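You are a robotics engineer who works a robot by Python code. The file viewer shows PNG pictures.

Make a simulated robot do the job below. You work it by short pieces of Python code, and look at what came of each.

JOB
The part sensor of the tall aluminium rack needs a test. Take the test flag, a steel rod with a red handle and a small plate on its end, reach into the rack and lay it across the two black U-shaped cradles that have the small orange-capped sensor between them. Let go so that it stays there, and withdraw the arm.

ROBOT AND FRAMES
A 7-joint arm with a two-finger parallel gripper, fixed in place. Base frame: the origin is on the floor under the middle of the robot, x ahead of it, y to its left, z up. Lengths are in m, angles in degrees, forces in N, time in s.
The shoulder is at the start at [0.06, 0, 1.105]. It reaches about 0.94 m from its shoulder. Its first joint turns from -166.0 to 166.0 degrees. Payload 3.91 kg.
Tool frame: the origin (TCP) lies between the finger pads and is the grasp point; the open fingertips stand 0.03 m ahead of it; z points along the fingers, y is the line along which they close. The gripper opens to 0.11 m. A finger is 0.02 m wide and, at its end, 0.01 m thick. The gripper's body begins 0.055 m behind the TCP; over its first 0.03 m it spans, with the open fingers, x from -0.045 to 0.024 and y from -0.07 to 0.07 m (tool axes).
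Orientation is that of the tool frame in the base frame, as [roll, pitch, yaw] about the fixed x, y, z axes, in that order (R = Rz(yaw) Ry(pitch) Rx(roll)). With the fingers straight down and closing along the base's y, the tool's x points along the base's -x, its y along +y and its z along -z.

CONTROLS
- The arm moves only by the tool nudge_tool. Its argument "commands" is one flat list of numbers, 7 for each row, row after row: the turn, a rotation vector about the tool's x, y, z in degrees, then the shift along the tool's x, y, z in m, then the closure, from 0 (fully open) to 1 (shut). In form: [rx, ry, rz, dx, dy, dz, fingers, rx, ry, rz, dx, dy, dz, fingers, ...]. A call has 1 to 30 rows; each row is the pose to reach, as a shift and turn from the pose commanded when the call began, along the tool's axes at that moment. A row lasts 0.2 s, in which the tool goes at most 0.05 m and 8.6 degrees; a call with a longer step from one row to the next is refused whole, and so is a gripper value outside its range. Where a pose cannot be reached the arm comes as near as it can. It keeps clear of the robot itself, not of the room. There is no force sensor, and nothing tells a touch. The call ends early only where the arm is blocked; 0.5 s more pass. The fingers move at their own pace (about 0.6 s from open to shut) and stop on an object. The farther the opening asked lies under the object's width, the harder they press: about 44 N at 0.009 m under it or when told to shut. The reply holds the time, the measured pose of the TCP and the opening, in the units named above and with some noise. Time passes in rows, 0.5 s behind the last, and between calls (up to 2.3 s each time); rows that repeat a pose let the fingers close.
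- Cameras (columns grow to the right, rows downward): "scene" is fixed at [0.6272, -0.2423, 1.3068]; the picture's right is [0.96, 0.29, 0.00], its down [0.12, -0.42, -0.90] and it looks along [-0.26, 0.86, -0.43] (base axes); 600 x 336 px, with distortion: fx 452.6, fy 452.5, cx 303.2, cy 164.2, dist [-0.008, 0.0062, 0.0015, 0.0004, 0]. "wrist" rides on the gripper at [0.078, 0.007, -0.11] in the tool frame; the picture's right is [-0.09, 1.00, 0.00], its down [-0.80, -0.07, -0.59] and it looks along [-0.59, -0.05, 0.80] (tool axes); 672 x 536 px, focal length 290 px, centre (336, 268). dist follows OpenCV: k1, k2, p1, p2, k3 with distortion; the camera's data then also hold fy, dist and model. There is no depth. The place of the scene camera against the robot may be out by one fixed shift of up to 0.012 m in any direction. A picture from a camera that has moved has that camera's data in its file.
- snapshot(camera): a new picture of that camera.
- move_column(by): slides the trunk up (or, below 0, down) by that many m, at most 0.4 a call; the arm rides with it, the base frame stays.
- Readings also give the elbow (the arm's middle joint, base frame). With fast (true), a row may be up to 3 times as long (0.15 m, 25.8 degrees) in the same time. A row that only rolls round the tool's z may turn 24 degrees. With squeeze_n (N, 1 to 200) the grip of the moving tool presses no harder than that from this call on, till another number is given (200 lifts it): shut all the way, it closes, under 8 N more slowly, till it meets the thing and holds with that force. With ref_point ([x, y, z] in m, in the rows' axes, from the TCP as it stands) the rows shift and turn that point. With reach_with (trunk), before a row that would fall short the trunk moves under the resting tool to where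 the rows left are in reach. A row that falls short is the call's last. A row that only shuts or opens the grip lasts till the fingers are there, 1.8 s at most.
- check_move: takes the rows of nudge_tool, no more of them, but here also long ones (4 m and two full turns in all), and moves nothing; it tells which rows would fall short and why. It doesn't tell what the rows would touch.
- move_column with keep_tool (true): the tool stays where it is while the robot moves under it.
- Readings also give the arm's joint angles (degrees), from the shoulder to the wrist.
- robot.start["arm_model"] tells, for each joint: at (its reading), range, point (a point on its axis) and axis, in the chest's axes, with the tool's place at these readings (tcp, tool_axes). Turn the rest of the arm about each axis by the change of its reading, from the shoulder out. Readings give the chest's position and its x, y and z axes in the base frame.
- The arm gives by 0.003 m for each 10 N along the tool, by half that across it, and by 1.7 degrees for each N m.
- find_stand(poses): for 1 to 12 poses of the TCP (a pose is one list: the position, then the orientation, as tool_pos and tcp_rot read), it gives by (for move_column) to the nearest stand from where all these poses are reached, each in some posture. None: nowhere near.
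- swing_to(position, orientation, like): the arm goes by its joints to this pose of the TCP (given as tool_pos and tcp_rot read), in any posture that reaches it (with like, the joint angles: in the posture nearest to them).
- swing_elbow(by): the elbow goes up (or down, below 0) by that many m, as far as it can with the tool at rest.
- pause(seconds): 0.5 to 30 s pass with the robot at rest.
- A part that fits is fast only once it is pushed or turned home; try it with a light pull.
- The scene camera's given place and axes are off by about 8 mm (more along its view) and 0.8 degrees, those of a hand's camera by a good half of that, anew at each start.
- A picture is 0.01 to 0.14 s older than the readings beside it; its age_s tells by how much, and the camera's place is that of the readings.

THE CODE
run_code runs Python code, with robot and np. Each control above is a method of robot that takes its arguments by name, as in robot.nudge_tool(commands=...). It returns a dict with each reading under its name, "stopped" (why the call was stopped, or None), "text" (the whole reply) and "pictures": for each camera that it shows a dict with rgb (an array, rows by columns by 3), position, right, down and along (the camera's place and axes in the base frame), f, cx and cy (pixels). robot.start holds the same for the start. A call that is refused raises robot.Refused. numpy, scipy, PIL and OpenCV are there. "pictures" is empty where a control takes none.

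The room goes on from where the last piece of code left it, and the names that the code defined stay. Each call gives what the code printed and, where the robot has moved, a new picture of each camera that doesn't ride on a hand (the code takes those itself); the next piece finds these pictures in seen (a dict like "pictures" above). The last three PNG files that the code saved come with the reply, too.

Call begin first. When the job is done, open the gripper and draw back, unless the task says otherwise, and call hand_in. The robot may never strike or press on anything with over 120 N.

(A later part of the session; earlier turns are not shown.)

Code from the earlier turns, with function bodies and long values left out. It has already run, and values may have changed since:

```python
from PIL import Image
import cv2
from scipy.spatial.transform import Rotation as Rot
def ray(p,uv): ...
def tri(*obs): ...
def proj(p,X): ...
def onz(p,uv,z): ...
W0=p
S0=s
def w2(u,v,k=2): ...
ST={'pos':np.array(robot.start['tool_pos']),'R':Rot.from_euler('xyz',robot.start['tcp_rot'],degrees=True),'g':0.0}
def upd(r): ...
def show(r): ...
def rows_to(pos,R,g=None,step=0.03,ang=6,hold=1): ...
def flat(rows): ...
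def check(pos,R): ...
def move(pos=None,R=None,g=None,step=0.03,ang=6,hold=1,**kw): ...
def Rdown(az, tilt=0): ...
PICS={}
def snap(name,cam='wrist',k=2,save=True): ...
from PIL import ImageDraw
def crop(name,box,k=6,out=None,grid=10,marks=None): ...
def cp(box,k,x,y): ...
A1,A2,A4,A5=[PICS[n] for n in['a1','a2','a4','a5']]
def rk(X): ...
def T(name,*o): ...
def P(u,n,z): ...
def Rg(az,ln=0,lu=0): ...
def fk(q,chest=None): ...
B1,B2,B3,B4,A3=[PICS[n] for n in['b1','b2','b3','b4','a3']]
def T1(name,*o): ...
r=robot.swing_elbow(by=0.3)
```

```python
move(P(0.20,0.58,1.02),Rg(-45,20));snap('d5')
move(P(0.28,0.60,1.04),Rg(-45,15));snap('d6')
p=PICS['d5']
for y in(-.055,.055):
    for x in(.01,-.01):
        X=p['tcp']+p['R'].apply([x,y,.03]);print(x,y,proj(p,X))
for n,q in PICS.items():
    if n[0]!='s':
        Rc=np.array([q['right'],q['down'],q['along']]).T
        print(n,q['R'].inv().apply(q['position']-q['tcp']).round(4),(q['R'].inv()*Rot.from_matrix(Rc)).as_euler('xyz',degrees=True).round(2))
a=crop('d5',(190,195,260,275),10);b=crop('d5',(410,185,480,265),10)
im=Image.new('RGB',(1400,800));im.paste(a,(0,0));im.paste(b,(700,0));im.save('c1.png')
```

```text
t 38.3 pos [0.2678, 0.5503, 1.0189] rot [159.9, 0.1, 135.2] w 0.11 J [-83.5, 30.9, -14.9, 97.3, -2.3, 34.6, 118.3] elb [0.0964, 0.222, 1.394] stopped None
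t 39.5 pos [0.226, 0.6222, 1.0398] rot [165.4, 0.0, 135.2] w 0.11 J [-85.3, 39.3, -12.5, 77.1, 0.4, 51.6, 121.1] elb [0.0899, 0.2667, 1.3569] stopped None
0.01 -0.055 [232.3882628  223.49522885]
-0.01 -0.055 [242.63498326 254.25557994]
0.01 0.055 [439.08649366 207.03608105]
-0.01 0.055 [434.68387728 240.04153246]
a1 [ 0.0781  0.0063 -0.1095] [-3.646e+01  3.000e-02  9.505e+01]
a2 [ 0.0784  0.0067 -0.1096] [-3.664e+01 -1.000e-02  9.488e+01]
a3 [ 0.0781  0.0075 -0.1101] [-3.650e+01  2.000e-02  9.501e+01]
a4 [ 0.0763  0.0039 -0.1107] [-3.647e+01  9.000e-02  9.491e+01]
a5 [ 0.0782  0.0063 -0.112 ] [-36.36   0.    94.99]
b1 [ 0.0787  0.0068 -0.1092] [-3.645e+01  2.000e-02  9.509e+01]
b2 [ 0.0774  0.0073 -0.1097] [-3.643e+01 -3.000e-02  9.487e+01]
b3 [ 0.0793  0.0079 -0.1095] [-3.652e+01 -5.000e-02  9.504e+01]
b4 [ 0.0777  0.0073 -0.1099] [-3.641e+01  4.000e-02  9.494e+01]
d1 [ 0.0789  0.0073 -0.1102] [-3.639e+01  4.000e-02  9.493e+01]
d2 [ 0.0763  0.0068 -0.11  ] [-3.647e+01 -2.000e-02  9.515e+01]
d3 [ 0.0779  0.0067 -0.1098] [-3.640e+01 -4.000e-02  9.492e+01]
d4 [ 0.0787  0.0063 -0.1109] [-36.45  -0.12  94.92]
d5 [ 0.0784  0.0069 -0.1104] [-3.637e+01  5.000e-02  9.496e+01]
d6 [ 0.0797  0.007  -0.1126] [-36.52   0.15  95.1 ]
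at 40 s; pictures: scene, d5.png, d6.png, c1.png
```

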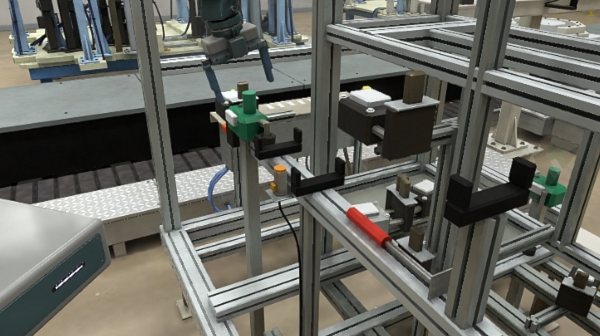

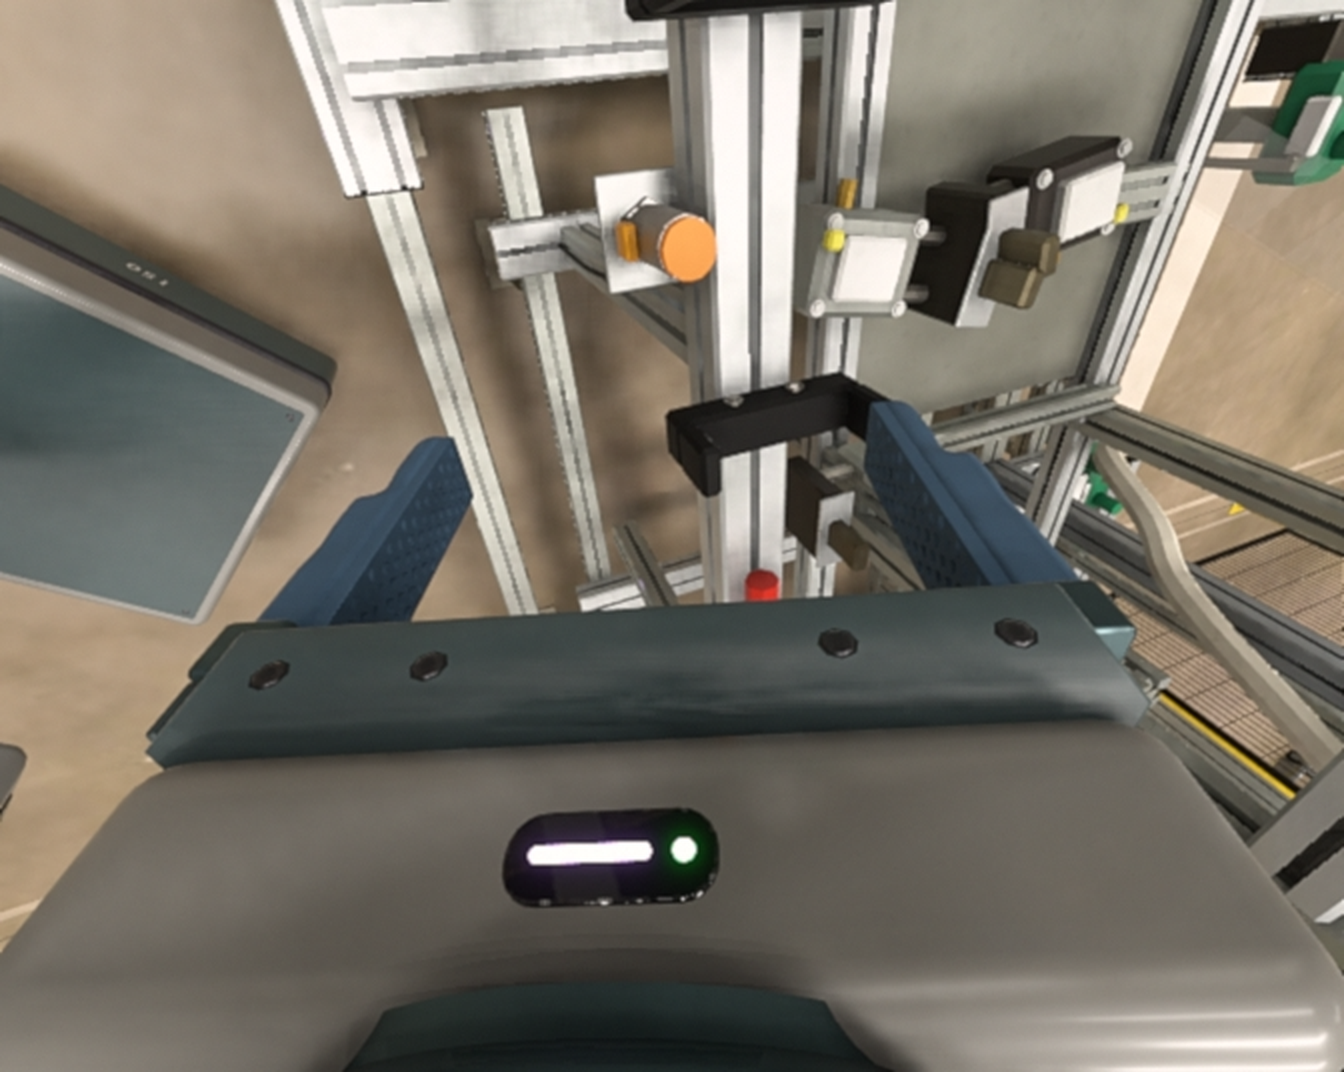

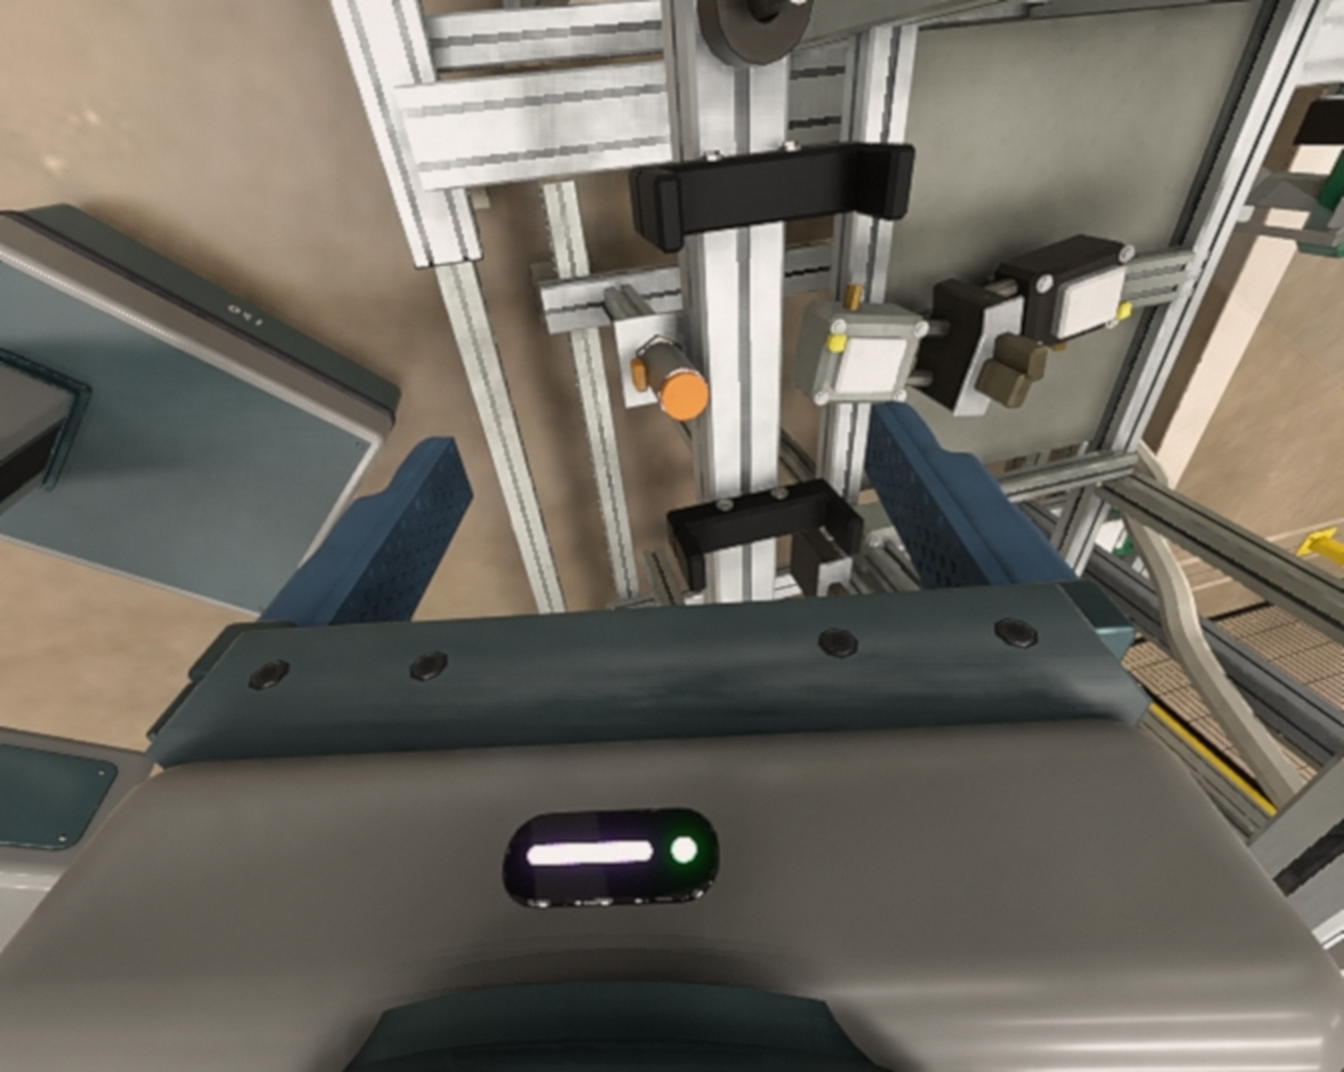

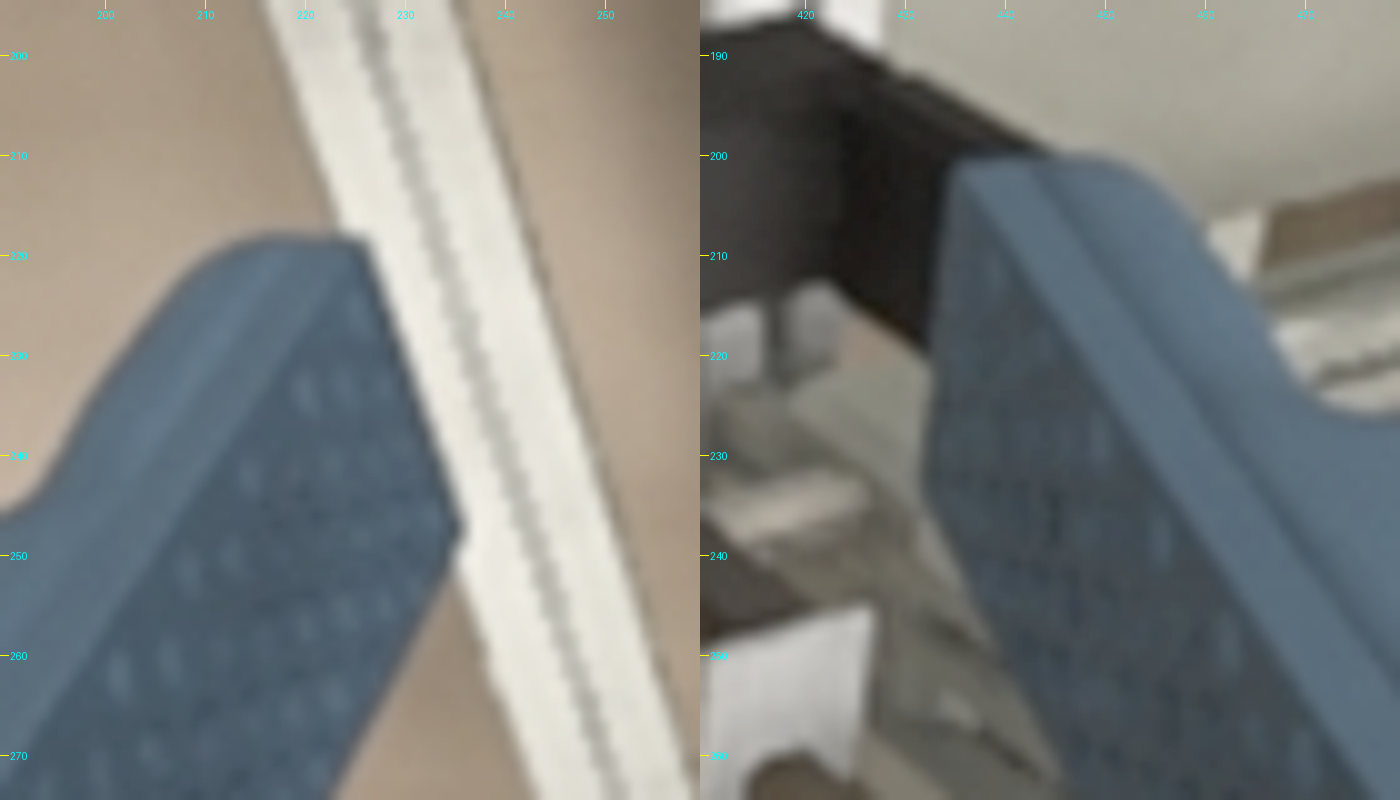

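```python
from scipy.optimize import least_squares
W0['tcp']=np.array(robot.start['tool_pos']);W0['R']=Rot.from_euler('xyz',robot.start['tcp_rot'],degrees=True);PICS['w0']=W0
names=[n for n in PICS if n[0]!='s']
mask=np.full((536,672),255,np.uint8)
cv2.fillPoly(mask,[np.array([(0,536),(0,465),(65,385),(70,365),(92,325),(112,307),(128,305),(175,243),(205,215),(230,214),(241,248),(213,305),(455,291),(428,236),(431,196),(458,197),(492,225),(538,286),(555,286),(572,315),(580,355),(672,495),(672,536)])],0)
mask=cv2.erode(mask,np.ones((7,7),np.uint8))
sift=cv2.SIFT_create(contrastThreshold=0.02)
F={}
for n in names:
    g=cv2.cvtColor(PICS[n]['rgb'],cv2.COLOR_RGB2GRAY);k,d=sift.detectAndCompute(g,mask);F[n]=(np.array([x.pt for x in k])-0.25,d)
bf=cv2.BFMatcher();M=[]
import itertools
for a,b in itertools.combinations(names,2):
    c=0
    for m,m2 in bf.knnMatch(F[a][1],F[b][1],k=2):
        if m.distance<0.72*m2.distance:
            ua,ub=F[a][0][m.queryIdx],F[b][0][m.trainIdx]
            oa,da=ray(PICS[a],ua);ob,db=ray(PICS[b],ub)
            if np.degrees(np.arccos(min(1,da@db)))<3:continue
            X,_=tri((PICS[a],ua),(PICS[b],ub))
            if (X-oa)@da<0.08 or (X-ob)@db<0.08 or X[2]<-0.15:continue
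            e=max(np.linalg.norm(proj(PICS[a],X)-ua),np.linalg.norm(proj(PICS[b],X)-ub))
            if e<7:M.append((a,b,ua,ub));c+=1
print(len(M),{n:sum(n in m[:2] for m in M) for n in names})
def capc(p,guess):
    x,y=int(guess[0]),int(guess[1]);a=p['rgb'][max(0,y-25):y+26,x-30:x+31].astype(int)
    c=p['rgb'][y,x].astype(int)
    m=(np.abs(a-c).sum(2)<70).astype(np.uint8)
    n,l=cv2.connectedComponents(m);m=l==l[y-max(0,y-25),30]
    yy,xx=np.nonzero(m);return (xx.mean()+x-30,yy.mean()+max(0,y-25))
PICS['s0']=S0
OBS={'cap':{'w0':(1003,280),'a1':(827,490),'a2':(846,203),'a4':(1025,213),'a5':(732,240),'b1':(997,298),'b4':(1030,113),'d1':(696,521),'d2':(626,588),'d5':(686,247),'d6':(683,396)},
'yel':{'d5':(833,240),'d6':(836,343),'w0':(1005,397),'a1':(752,553)},
'scr1':{'d5':(734,401),'d6':(725,505),'a5':(616,277)},
'scr2':{'d5':(796,387),'d6':(780,494),'a5':(624,320)},
'bs1':{'a2':(579,533),'a4':(758,563),'a3':(536,212),'d1':(163,693),'d2':(28,532)},
'bs2':{'a2':(459,542),'a4':(620,572),'a3':(396,226),'d4':(1293,660)},
'green':{'a1':(1203,603),'a2':(1225,325),'a5':(1137,365)}}
OBS={k:{n:w2(*uv) for n,uv in v.items()} for k,v in OBS.items()}
for n in OBS['cap']:
    c=capc(PICS[n],OBS['cap'][n]);print(n,np.round(np.array(c)-OBS['cap'][n],1),end='; ');OBS['cap'][n]=c
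```

```text
1243 {'a1': 220, 'a2': 294, 'a3': 60, 'a4': 249, 'a5': 226, 'b1': 159, 'b2': 129, 'b3': 61, 'b4': 43, 'd1': 195, 'd2': 110, 'd3': 182, 'd4': 101, 'd5': 155, 'd6': 144, 'w0': 158}
w0 [1.6 0.7]; a1 [0.7 0.8]; a2 [0.3 1.6]; a4 [0.9 1.2]; a5 [0.6 1.4]; b1 [-0.   2.9]; b4 [-0.5  3.9]; d1 [-0.4  1.6]; d2 [-1.1  1.5]; d5 [1.7 0.9]; d6 [0.9 0.2];
at 40 s; pictures: none, as the robot has not moved
```

```python
OBS['cap']={n:w2(*uv) for n,uv in {'w0':(1003,280),'a1':(827,490),'a2':(846,203),'a4':(1025,213),'a5':(732,240),'b1':(997,298),'d1':(696,521),'d2':(626,588),'d5':(686,247),'d6':(683,396)}.items()}
def camRT(q):
    Rc=np.array([q['right'],q['down'],q['along']]).T
    return Rot.from_matrix(Rc).as_matrix(),np.array(q['position'],float)
Rtc0=Rot.from_euler('xyz',[-36.45,0.02,94.98],degrees=True).as_matrix();ptc0=np.array([0.0782,0.0068,-0.1101])
idx={n:i for i,n in enumerate(names)}
# tool pose per view: mean of the reading and of the pose implied by the picture's data
TP=[]
for n in names:
    q=PICS[n];Rc,pc=camRT(q);Rt=Rc@Rtc0.T;pt=pc-Rt@ptc0
    TP.append((Rot.from_matrix([Rt,q['R'].as_matrix()]).mean().as_matrix(),(pt+q['tcp'])/2))
ia=np.array([idx[m[0]] for m in M]);ib=np.array([idx[m[1]] for m in M])
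f0=290.1
def nrm(u,f=f0): 
    u=np.atleast_2d(u);d=np.c_[(u[:,0]-336)/f,(u[:,1]-268)/f,np.ones(len(u))];return d/np.linalg.norm(d,axis=1)[:,None]
ua=np.array([m[2] for m in M]);ub=np.array([m[3] for m in M])
TIPS=np.array([[.01,-.055,.03],[-.01,-.055,.03],[.01,.055,.03],[-.01,.055,.03]]);TIPUV=np.array([(226,218.5),(236,247.5),(434.7,200.5),(431.7,233.5)])
keys=list(OBS)
def cams(x):
    Rtc=Rtc0@Rot.from_rotvec(x[:3]).as_matrix();ptc=ptc0+x[3:6]
    d=x[6:6+6*len(names)].reshape(-1,6)
    Rs=np.array([Rot.from_rotvec(d[i,:3]).as_matrix()@TP[i][0] for i in range(len(names))]);ps=np.array([TP[i][1] for i in range(len(names))])+d[:,3:]
    return Rs@Rtc,ps+Rs@ptc,Rtc,ptc,d
def res(x,wt=0.3):
    Rc,pc,Rtc,ptc,d=cams(x)
    da=np.einsum('nij,nj->ni',Rc[ia],nrm(ua));db=np.einsum('nij,nj->ni',Rc[ib],nrm(ub))
    b=pc[ib]-pc[ia];b/=np.linalg.norm(b,axis=1)[:,None]
    e=np.einsum('ni,ni->n',np.cross(da,db),b)/np.sqrt((np.cross(b,da)**2).sum(1)+(np.cross(b,db)**2).sum(1))*f0/0.4
    out=[e,(d[:,:3]/np.radians(0.07)).ravel(),(d[:,3:]/0.0005).ravel(),x[:3]/np.radians(0.5),x[3:6]/0.004]
    X=x[6+6*len(names):].reshape(-1,3)
    for k,Xk in zip(keys,X):
        for n,uv in OBS[k].items():
            c=Rc[idx[n]].T@(Xk-pc[idx[n]]);out.append((c[:2]/c[2]*f0+[336,268]-uv)/0.6)
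    c=(TIPS-ptc)@Rtc;out.append(((c[:,:2]/c[:,2:]*f0+[336,268]-TIPUV)*wt).ravel())
    return np.concatenate(out)
x0=np.r_[np.zeros(6+6*len(names)),np.concatenate([tri(*[(PICS[n],uv) for n,uv in OBS[k].items()])[0] for k in keys])]
for wt in(0.0,1.0):
    sol=least_squares(res,x0,loss='cauchy',f_scale=1.5,x_scale=0.001,args=(wt,))
    x=sol.x;r_=res(x,1.0)
    print('wt',wt,'rot',np.degrees(x[:3]).round(2),'shift',x[3:6].round(4),'med',np.median(abs(r_[:len(M)]))*0.4,'tips',r_[-8:].round(1))
    print({k:rk(X) for k,X in zip(keys,x[6+6*len(names):].reshape(-1,3))})
    print(np.abs(cams(x)[4]).max(0))
```

```text
wt 0.0 rot [-0.33 -0.13 -0.1 ] shift [-0.001   0.0029 -0.0028] med 0.34776735239402456 tips [ 3.  -1.1  3.5  0.7 -0.8  0.7 -1.8  0.7]
{'cap': array([0.2196, 0.6562, 0.8386]), 'yel': array([0.184 , 0.8235, 0.7102]), 'scr1': array([0.1351, 0.6802, 0.837 ]), 'scr2': array([0.1353, 0.7201, 0.8388]), 'bs1': array([0.0199, 0.6868, 1.0623]), 'bs2': array([-0.0615,  0.6891,  1.0617]), 'green': array([0.4572, 0.6777, 0.9508])}
[0.00369985 0.00253606 0.00129641 0.00200799 0.00920902 0.00150755]
wt 1.0 rot [-0.31 -0.13 -0.1 ] shift [-0.0014  0.0028 -0.0025] med 0.34717124757479534 tips [ 2.8 -1.4  3.3  0.5 -0.5  0.3 -1.6  0.6]
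{'cap': array([0.2194, 0.6562, 0.8388]), 'yel': array([0.1839, 0.8234, 0.7103]), 'scr1': array([0.1351, 0.6802, 0.8372]), 'scr2': array([0.1352, 0.72  , 0.8389]), 'bs1': array([0.02  , 0.6865, 1.0623]), 'bs2': array([-0.0613,  0.6885,  1.0617]), 'green': array([0.4569, 0.6778, 0.9507])}
[0.00364614 0.00251999 0.00127097 0.00203165 0.00941855 0.00162808]
at 40 s; pictures: none, as the robot has not moved
```

```python
def res2(x,wt):
    r=res(x,wt);e=r[:len(M)];r[:len(M)]=np.sign(e)*1.5*np.sqrt(np.log1p((e/1.5)**2));return r
for wt in(0.0,0.7):
    sol=least_squares(res2,x0,x_scale=0.001,args=(wt,))
    x=sol.x;r_=res(x,1.0)
    print('wt',wt,'rot',np.degrees(x[:3]).round(2),'shift',x[3:6].round(4),'med',np.median(abs(r_[:len(M)]))*0.4,'tips',r_[-8:].round(1))
    print({k:rk(X) for k,X in zip(keys,x[6+6*len(names):].reshape(-1,3))})
    print(np.abs(cams(x)[4]).max(0))
Rc,pc,RTC,PTC,_=cams(x)
C={}
for n in names:
    i=idx[n];C[n]=dict(rgb=PICS[n]['rgb'],position=pc[i],right=Rc[i][:,0],down=Rc[i][:,1],along=Rc[i][:,2],f=f0,cx=336,cy=268)
def fix(q):
    Rc,pc=camRT(q);Rt=Rc@Rtc0.T;pt=pc-Rt@ptc0
    Rt=Rot.from_matrix([Rt,q['R'].as_matrix()]).mean().as_matrix();pt=(pt+q['tcp'])/2
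    R2=Rt@RTC
    return dict(rgb=q['rgb'],position=pt+Rt@PTC,right=R2[:,0],down=R2[:,1],along=R2[:,2],f=f0,cx=336,cy=268,tcp=pt,R=Rot.from_matrix(Rt))
crop(C['b3'],(130,50,450,160),5,'c1.png')
crop(C['b1'],(60,160,300,245),6,'c2.png')
crop(C['d6'],(300,55,470,305),5,'c3.png')
```

```text
wt 0.0 rot [-0.32 -0.11 -0.11] shift [-0.0007  0.003  -0.0024] med 0.34642523117447543 tips [ 2.8 -0.3  3.3  1.5 -0.9  1.5 -1.9  1.6]
{'cap': array([0.2202, 0.6566, 0.8378]), 'yel': array([0.1845, 0.8238, 0.7094]), 'scr1': array([0.1354, 0.6805, 0.8362]), 'scr2': array([0.1356, 0.7204, 0.838 ]), 'bs1': array([0.02  , 0.6875, 1.0618]), 'bs2': array([-0.0615,  0.69  ,  1.0612]), 'green': array([0.4582, 0.678 , 0.9502])}
[0.00236444 0.00183911 0.00122424 0.00106843 0.00053339 0.00097573]
wt 0.7 rot [-0.3  -0.12 -0.11] shift [-0.0013  0.0031 -0.0023] med 0.34444217556345763 tips [ 2.2 -0.9  2.8  1.  -0.9  0.8 -2.   1. ]
{'cap': array([0.2201, 0.6565, 0.8383]), 'yel': array([0.1844, 0.8236, 0.7098]), 'scr1': array([0.1354, 0.6804, 0.8367]), 'scr2': array([0.1356, 0.7202, 0.8385]), 'bs1': array([0.0203, 0.6872, 1.0619]), 'bs2': array([-0.0611,  0.6893,  1.0613]), 'green': array([0.4578, 0.6781, 0.9504])}
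[0.00234297 0.00184105 0.00112194 0.00089587 0.00053974 0.00107207]
at 40 s; pictures: c1.png, c2.png, c3.png
```

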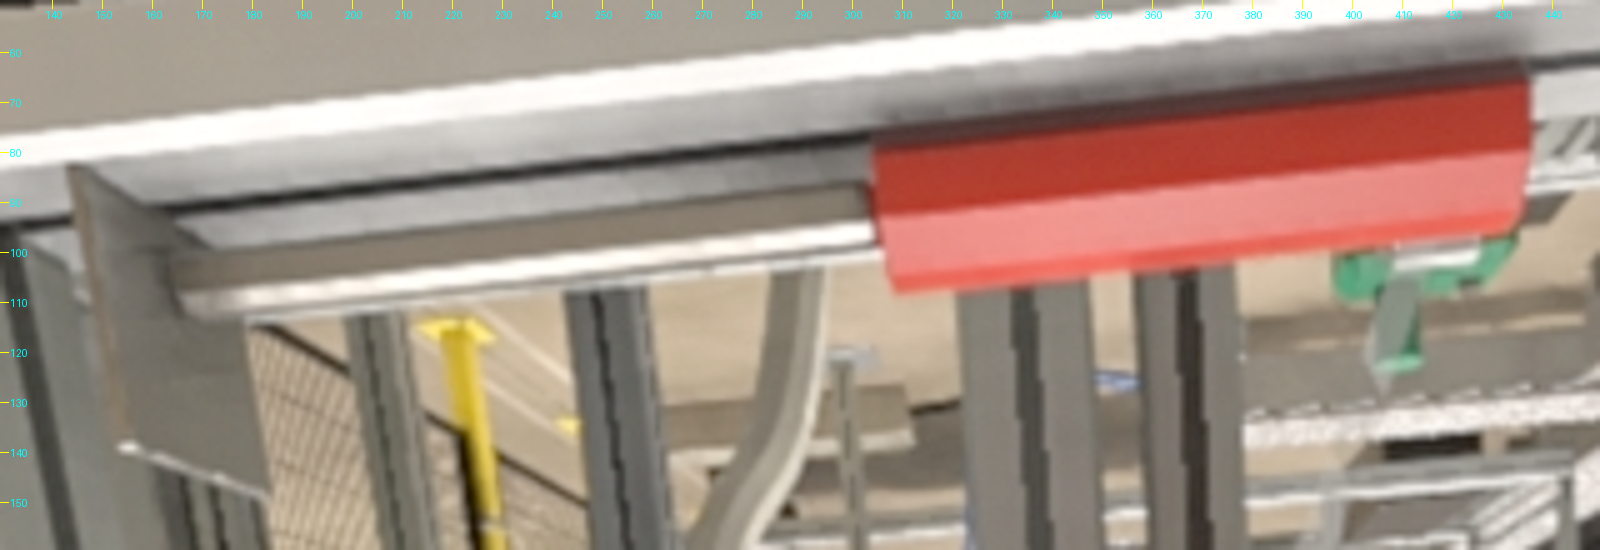

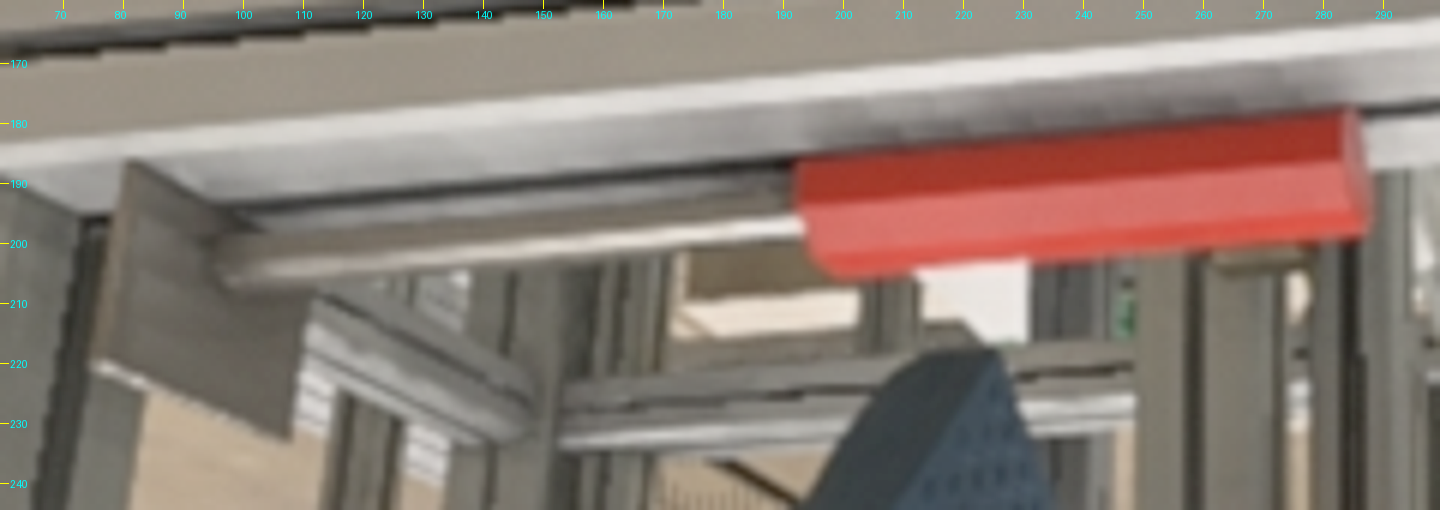

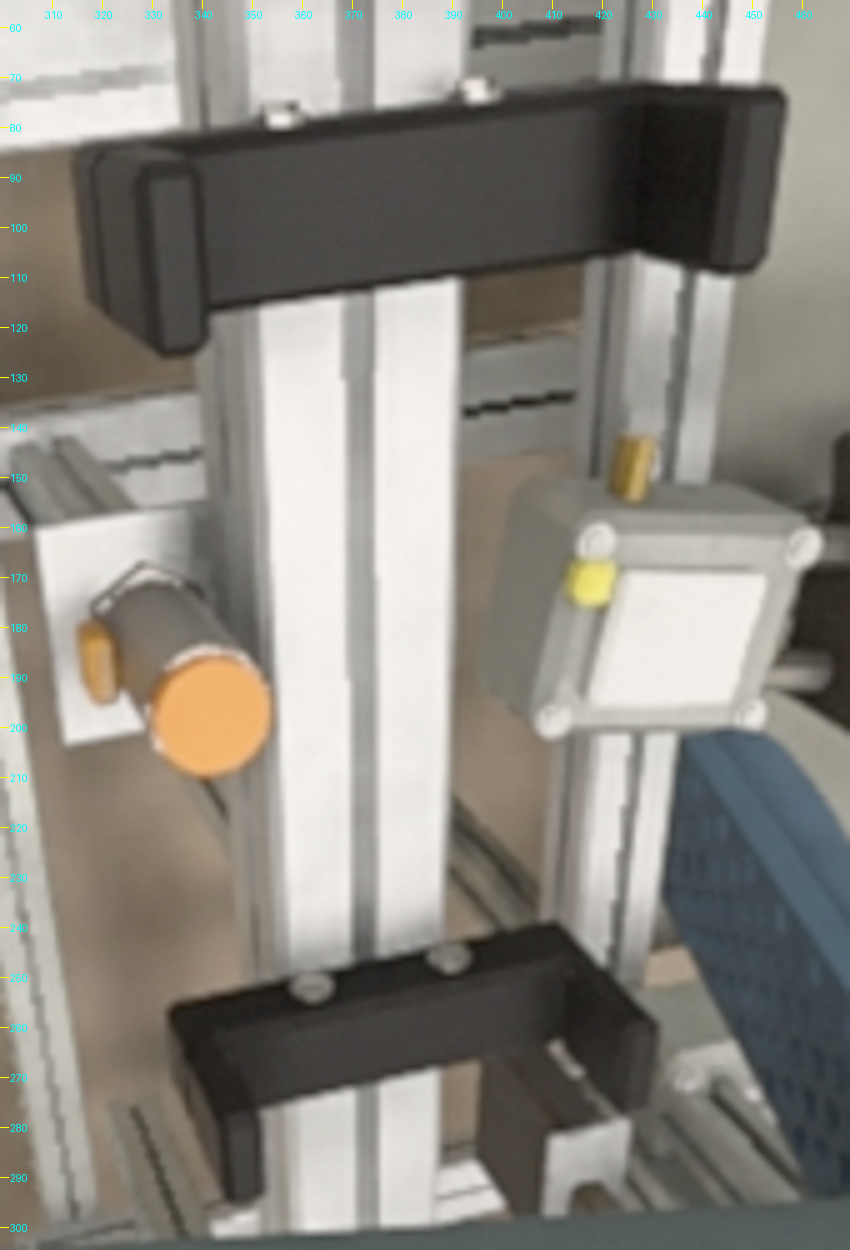

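```python
def TC(name,**o):
    X,res=tri(*[(C[n],uv) for n,uv in o.items()]);print(name,'rack',rk(X),res);return X
TC('plate front bottom',b3=(144,82.5),b1=(81.5,186),a4=(182,144.5))
TC('plate front top',b3=(154.5,139.5),b1=(76,221),a4=(177,167))
TC('plate back top',b3=(183,149),b1=(107,232.5),a4=(192,186))
TC('handle near v1',b3=(304,79.5),b1=(192,186),a4=(268.5,145.5))
TC('handle near v2',b3=(305.5,93),b1=(193.3,194),a4=(269,151))
TC('handle far v1',b3=(435.5,66),b1=(283.5,177.5),a4=(342,138.3))
TC('handle far v2',b3=(435,79.5),b1=(283,186),a4=(342,143.5))
TC('farcr front top',d6=(333.5,106),a5=(450,129),b1=w2(1245,351))
TC('farcr back top',d6=(450,90.5),a5=(430,186.5),b1=w2(1095,440))
TC('nearcr front top',d6=(348,285.5),a5=(291,144),b1=w2(811,383))
TC('nearcr back top',d6=(428,268),a5=(305,197),b1=w2(785,461))
def box(u0,u1,n0,n1,z0,z1):
    V=[P(u,n,z) for u in(u0,u1) for n in(n0,n1) for z in(z0,z1)]
    return [(V[i],V[j]) for i in range(8) for j in range(i+1,8) if bin(i^j).count('1')==1]
def overlay(p,bx,k,edges,out=None):
    im=crop(p,bx,k);d=ImageDraw.Draw(im)
    for a,b in edges:
        pts=[a+(b-a)*t for t in np.linspace(0,1,12)]
        pts=[(proj(p,X)-bx[:2]+.5)*k for X in pts if (X-p['position'])@p['along']>0.03]
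        if len(pts)>1:d.line([tuple(q) for q in pts],fill='lime')
    if out:im.save(out)
    return im
```

```text
plate front bottom rack [-0.2517  0.6791  0.8245] [0.0002, 0.0003, 0.0004]
plate front top rack [-0.2513  0.6784  0.8692] [0.0006, 0.0004, 0.0004]
plate back top rack [-0.2517  0.7216  0.8683] [0.0008, 0.0009, 0.0007]
handle near v1 rack [-0.1208  0.6896  0.8311] [0.0011, 0.0008, 0.0011]
handle near v2 rack [-0.1203  0.692   0.8404] [0.0007, 0.0006, 0.0007]
handle far v1 rack [-0.0098  0.6901  0.8305] [0.0006, 0.0012, 0.0007]
handle far v2 rack [-0.0105  0.6901  0.841 ] [0.0003, 0.0008, 0.0006]
farcr front top rack [0.3203 0.6454 0.8828] [0.001, 0.0015, 0.0015]
farcr back top rack [0.3201 0.7548 0.8818] [0.001, 0.001, 0.0008]
nearcr front top rack [0.1201 0.6466 0.8812] [0.001, 0.0004, 0.001]
nearcr back top rack [0.1195 0.7559 0.8814] [0.0003, 0.0009, 0.001]
at 40 s; pictures: none, as the robot has not moved
```

```python
TC('pin top',d4=w2(972,325),d2=w2(357,120),a4=w2(634,360))
TC('pin plate',d4=w2(960,250),d2=w2(417,187),a4=w2(675,337))
move(P(0.15,0.50,1.03),Rg(-45,10))
move(P(-0.10,0.47,0.97),Rdown(-73,0));snap('s_e1','scene',3,save=False);q1=ST['r']['joint angles']
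move(P(-0.10,0.47,0.97),Rdown(17,0));snap('s_e2','scene',3,save=False);q2=ST['r']['joint angles']
a=crop('s_e1',(130,0,330,240),4);b=crop('s_e2',(130,0,330,240),4)
im=Image.new('RGB',(1600,960));im.paste(a,(0,0));im.paste(b,(800,0));im.save('c1.png')
```

```text
pin top rack [-0.0646  0.8255  0.79  ] [0.0009, 0.0011, 0.001]
pin plate rack [-0.024   0.8374  0.7517] [0.0002, 0.0022, 0.0023]
t 41.3 pos [0.2469, 0.4595, 1.029] rot [169.7, -0.3, 134.9] w 0.11 J [-79.9, 21.0, -12.6, 109.3, 1.0, 40.6, 112.9] elb [0.0968, 0.1656, 1.4279] stopped None
t 43.6 pos [0.3999, 0.2618, 0.9713] rot [-179.9, -0.2, 107.1] w 0.11 J [-53.7, 23.3, -19.5, 118.3, 12.1, 40.2, 99.3] elb [0.1787, 0.1398, 1.4222] stopped None
t 46.9 pos [0.4072, 0.2615, 0.9718] rot [-179.6, 0.0, -163.2] w 0.11 J [-36.1, 22.7, 1.3, 117.6, -1.4, 39.7, 21.6] elb [0.2055, 0.1081, 1.4207] stopped None
at 47 s; pictures: scene, c1.png
```

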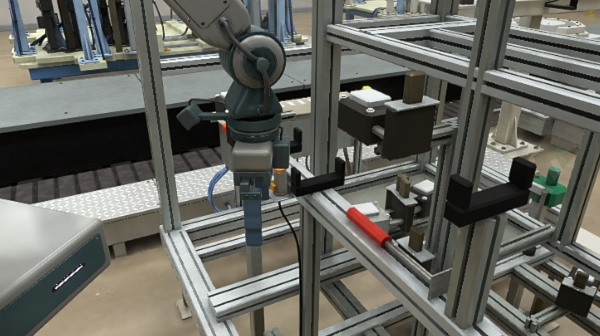

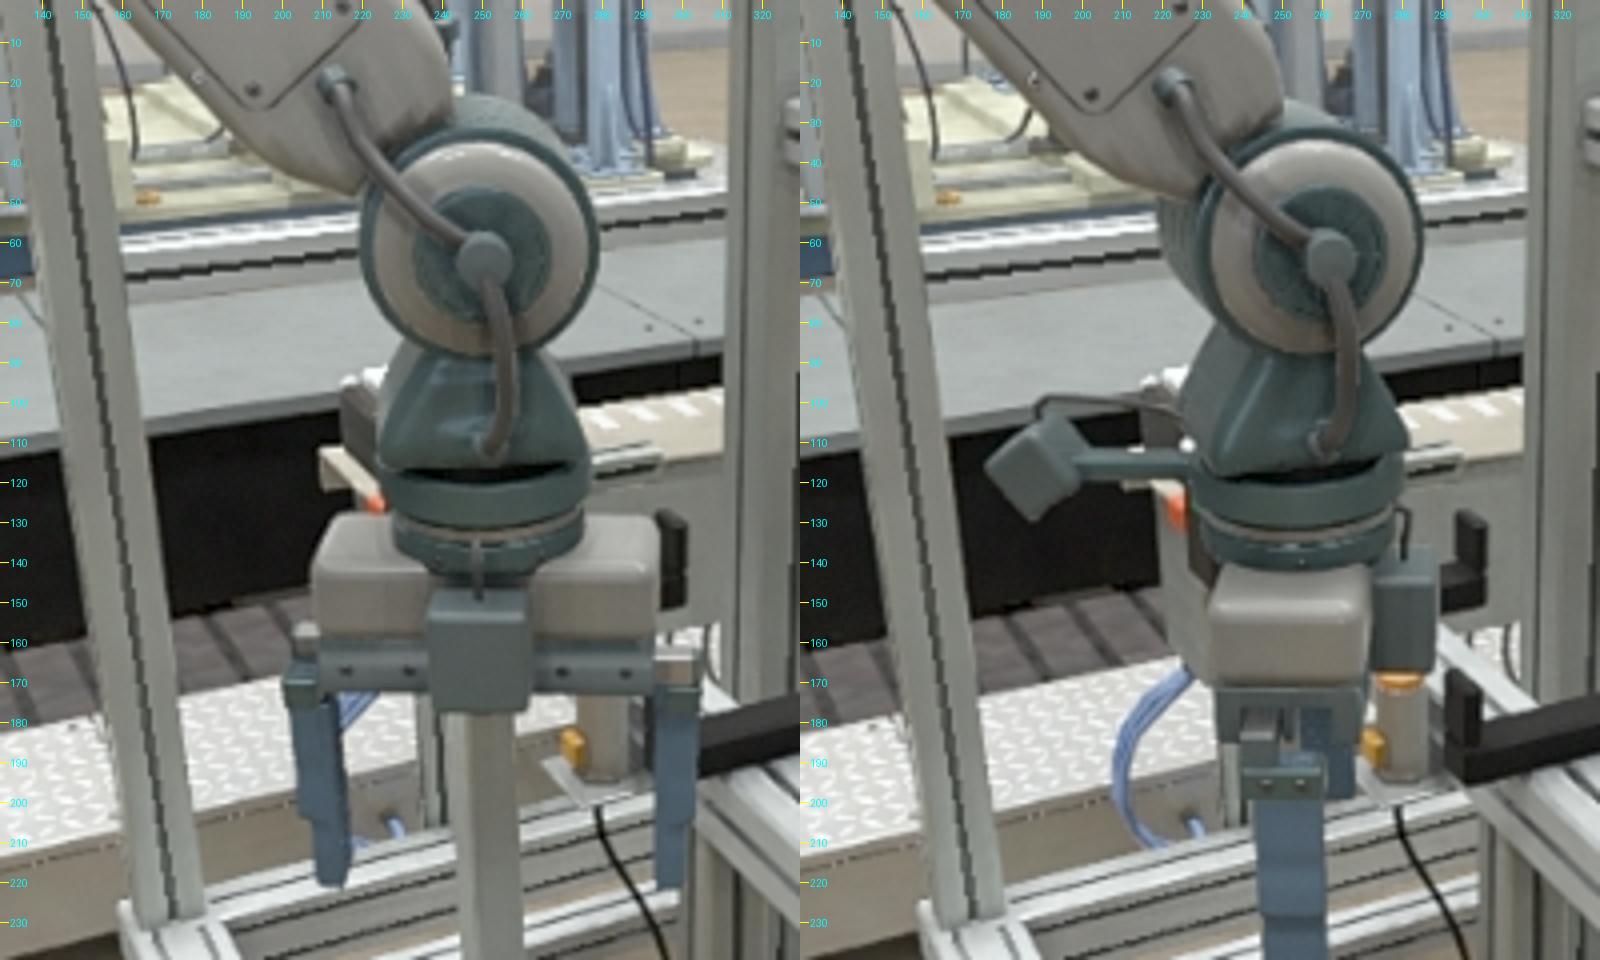

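```python
E1,E2=PICS['s_e1'],PICS['s_e2']
def tl(p,v):return p['tcp']+p['R'].apply(v)
SP=[(P(.2201,.6565,.8383),(279.5,167.1)),(P(.3201,.7548,.8818),(297.4,128.3)),(P(.1195,.7559,.8814),(339.6,158.8)),(P(.1201,.6466,.8812),(295.4,168.8)),
(P(-.2525,.6791,.8245),(428.3,298.8)),(P(-.2525,.6784,.8692),(430.8,275.9)),(P(-.0611,.6893,1.0613),(369.7,110)),(P(.4578,.6781,.9504),(248.7,92.3)),
(tl(E1,[0,.0595,.03]),(212,220.5)),(tl(E1,[0,-.0595,.03]),(296.5,221)),(tl(W0,[0,-.0595,.03]),(193.7,87.5)),(tl(W0,[0,.0595,.03]),(228,69.5))]
def scam(x,q=S0):
    R=Rot.from_rotvec(x[:3]);d=dict(S0);d['rgb']=q['rgb']
    for k in('right','down','along'):d[k]=R.apply(S0[k])
    d['position']=S0['position']+x[3:];return d
sol=least_squares(lambda x:np.r_[np.concatenate([proj(scam(x),X)-uv for X,uv in SP]),x[:3]/0.02,x[3:]/0.015],np.zeros(6),x_scale=0.001)
XS=sol.x;print(np.degrees(XS[:3]),XS[3:],sol.fun[:-6].round(1))
def tbox(x0,x1,y0,y1,z0,z1):
    V=[np.array([u,n,z]) for u in(x0,x1) for n in(y0,y1) for z in(z0,z1)]
    return [(V[i],V[j]) for i in range(8) for j in range(i+1,8) if bin(i^j).count('1')==1]
def circ(c,a,b,r,n=20):
    V=[c+r*(np.cos(t)*a+np.sin(t)*b) for t in np.linspace(0,2*np.pi,n+1)];return list(zip(V[:-1],V[1:]))
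ex,ey,ez=np.eye(3)
def hand_edges(w=0.11):
    E=tbox(-.024,.024,-.06,.06,-.102,-.071)+tbox(-.022,.022,-.06,.06,-.071,-.055)+tbox(-.045,-.024,-.017,.017,-.098,-.055)+tbox(.068,.104,-.01,.024,-.138,-.102)
    for s in(1,-1):E+=tbox(-.01,.01,s*w/2,s*(w/2+.01),0,.03)+tbox(-.01,.01,s*w/2,s*(w/2+.015),-.07,0)
    E+=circ(-.105*ez,ex,ey,.032)+circ(-.13*ez,ex,ey,.035)+circ(-.145*ez,ex,ey,.036)
    return E
def wrist_edges(q,chest):
    t,Rm,pts=fk(q,chest);a6=np.cross(pts[5]-pts[4],pts[6]-pts[5]);a6/=np.linalg.norm(a6);b=Rm[:,2];c=np.cross(a6,b)
    return circ(pts[5]+a6*.04,b,c,.036)+circ(pts[5]-a6*.04,b,c,.036)+[(pts[5]-a6*.06,pts[5]+a6*.06),(pts[4],pts[5])]
ch=np.array(ST['r']['chest position']);ims=[]
for E,q in((E1,q1),(E2,q2)):
    ims.append(overlay(scam(XS,E),np.array((150,0,330,240)),4,[(tl(E,a),tl(E,b)) for a,b in hand_edges()]+wrist_edges(q,ch)))
im=Image.new('RGB',(1440,960));im.paste(ims[0],(0,0));im.paste(ims[1],(720,0));im.save('c1.png')
OB={'beam':(-.36,.52,.68,.72,.784,.824),'block':(-.072,.028,.683,.76,.995,1.06),'bplate':(-.136,-.114,.681,.77,.996,1.08),'stub':(-.07,-.04,.724,.85,.966,.996),
'nb':(.105,.135,.64,.761,.824,.849),'nf':(.105,.135,.64,.652,.849,.882),'nk':(.105,.135,.749,.761,.849,.882),
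'fb':(.305,.335,.64,.761,.824,.849),'ff':(.305,.335,.64,.652,.849,.882),'fk':(.305,.335,.749,.761,.849,.882),
'post3':(-.335,-.285,.68,.72,.824,.99),'cr3':(-.325,-.295,.64,.761,.99,1.05),'green':(.40,.52,.635,.72,.86,.92),'gtop':(.443,.473,.663,.693,.92,.95),'roller':(.36,.41,.68,.725,.84,.92),'sensor':(.207,.233,.643,.67,.78,.839)}
EE=sum([box(*b) for b in OB.values()],[])
overlay(scam(XS),np.array((220,60,560,330)),5,EE,'c2.png')
overlay(C['a5'],np.array((0,60,672,330)),3,EE,'c3.png')
```

```text
[-2.13906193 -0.18511927  1.04080113] [ 0.02197717 -0.03195791  0.03893488] [  2.7  -1.2   2.2  -1.3   0.8  -1.1   1.6  -0.2  -8.1  -6.4  -7.8  -5.
  -3.9   4.3   2.4  -0.9  83.   -1.9 -77.5  -2.4   5.4   9.3   2.9   6.5]
at 47 s; pictures: c1.png, c2.png
```

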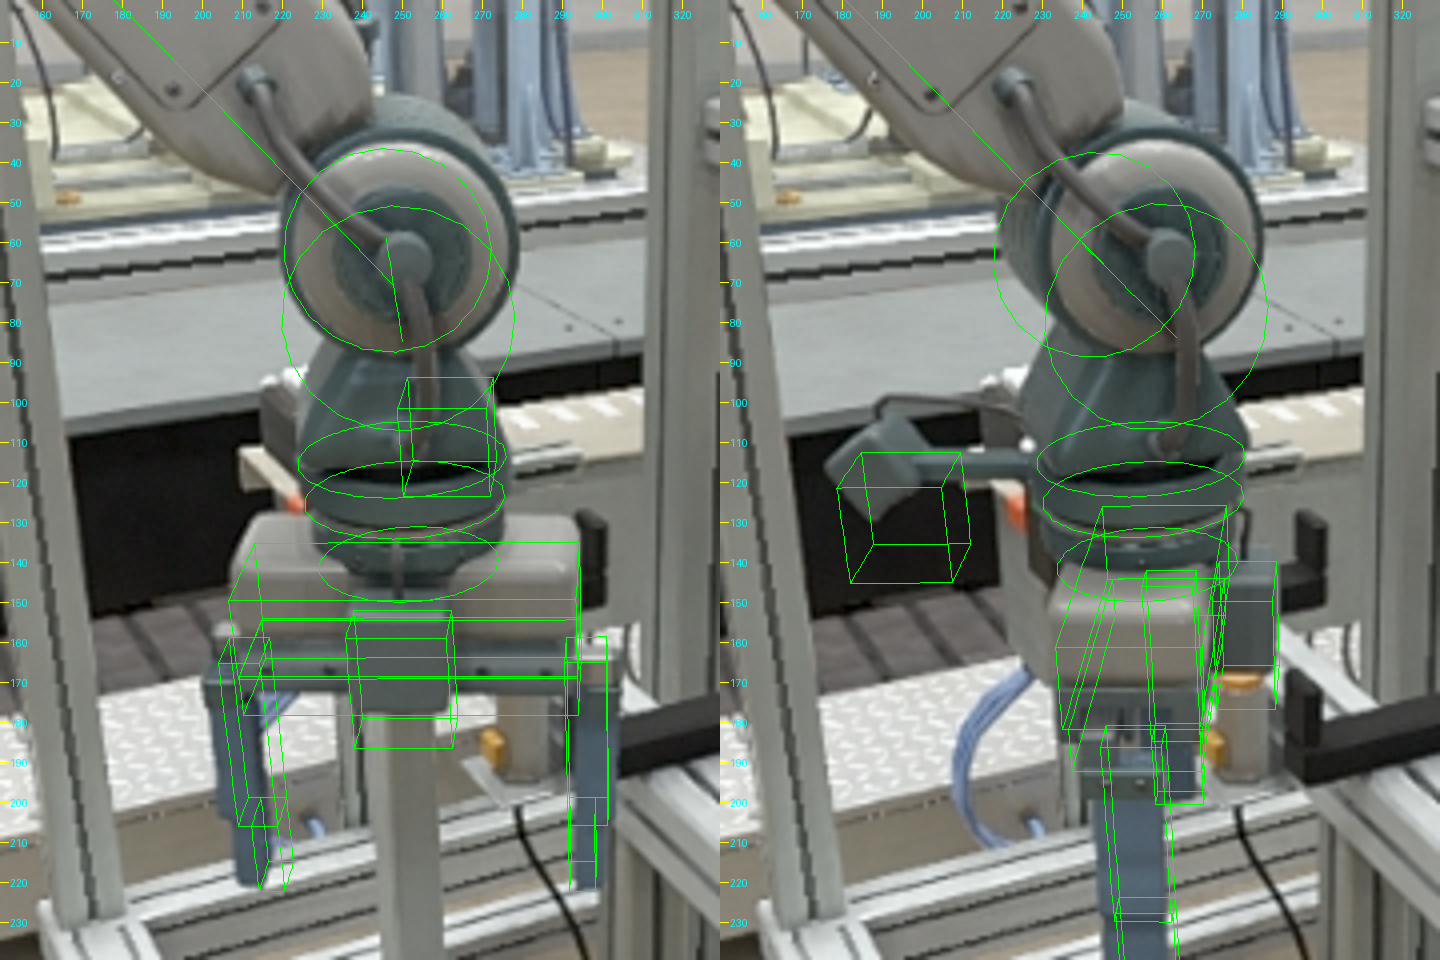

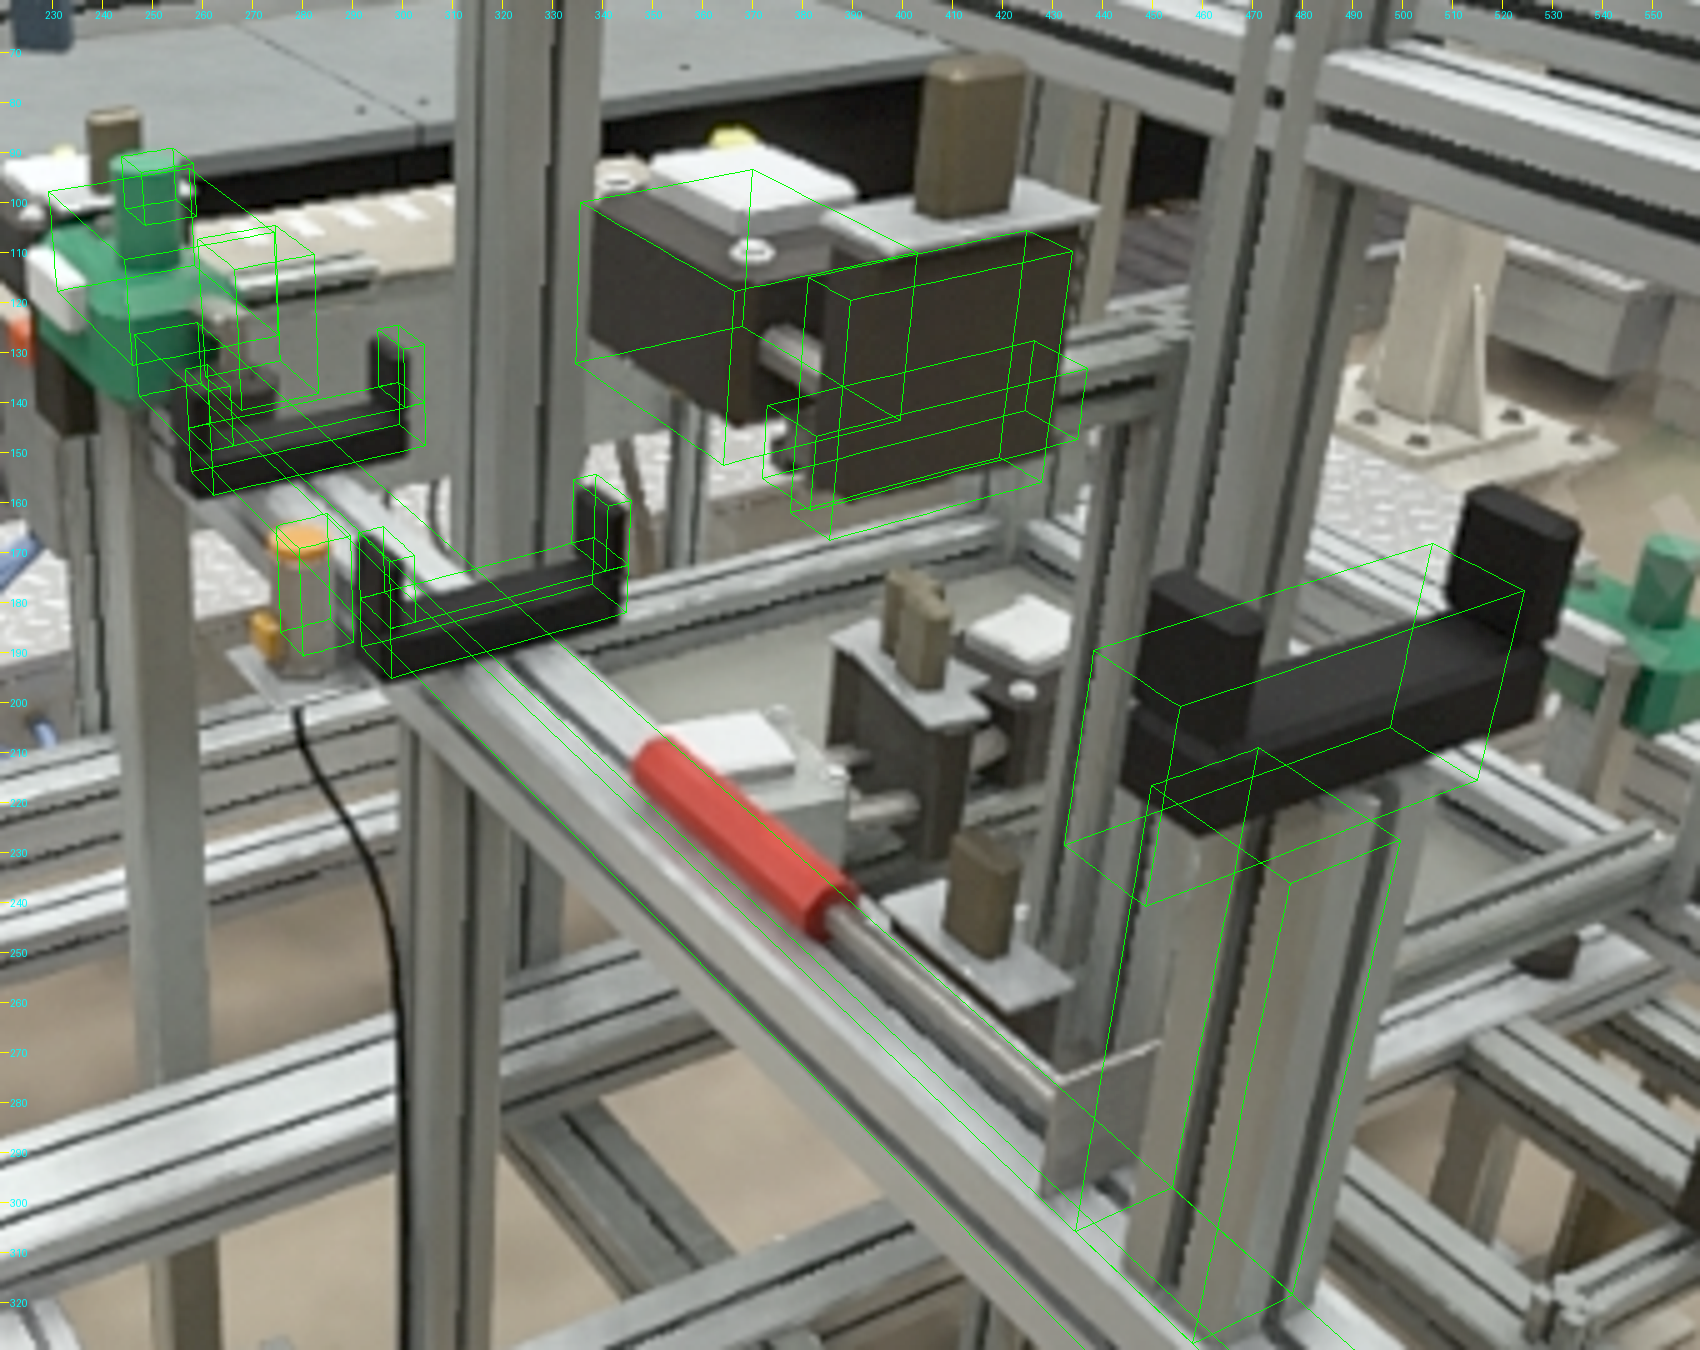

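```python
SP[8]=(tl(E1,[0,-.0595,.03]),(212,220));SP[9]=(tl(E1,[0,.0595,.03]),(296.5,220.5))
sol=least_squares(lambda x:np.r_[np.concatenate([proj(scam(x),X)-uv for X,uv in SP]),x[:3]/0.02,x[3:]/0.015],np.zeros(6),x_scale=0.001)
XS=sol.x;print(np.degrees(XS[:3]),XS[3:],sol.fun[:-6].round(1))
ims=[]
for E,q in((E1,q1),(E2,q2)):
    ims.append(overlay(scam(XS,E),np.array((150,0,330,240)),4,[(tl(E,a),tl(E,b)) for a,b in hand_edges()]+wrist_edges(q,ch)))
im=Image.new('RGB',(1440,960));im.paste(ims[0],(0,0));im.paste(ims[1],(720,0));im.save('c1.png')
overlay(scam(XS),np.array((220,60,560,330)),5,EE,'c2.png')
overlay(C['a5'],np.array((0,60,672,330)),2,EE,'c3.png')
```

```text
[-0.61685481 -0.52776396  0.49256607] [ 0.001943   -0.00610069 -0.00025273] [-0.   0.5  0.2 -0.2  1.   0.2  0.1  0.7 -0.3  0.7  0.8  0.3  0.4  0.
 -1.3 -1.1  1.2 -1.3 -1.6 -1.3 -0.2  1.4 -0.5  0.2]
at 47 s; pictures: c1.png, c2.png, c3.png
```

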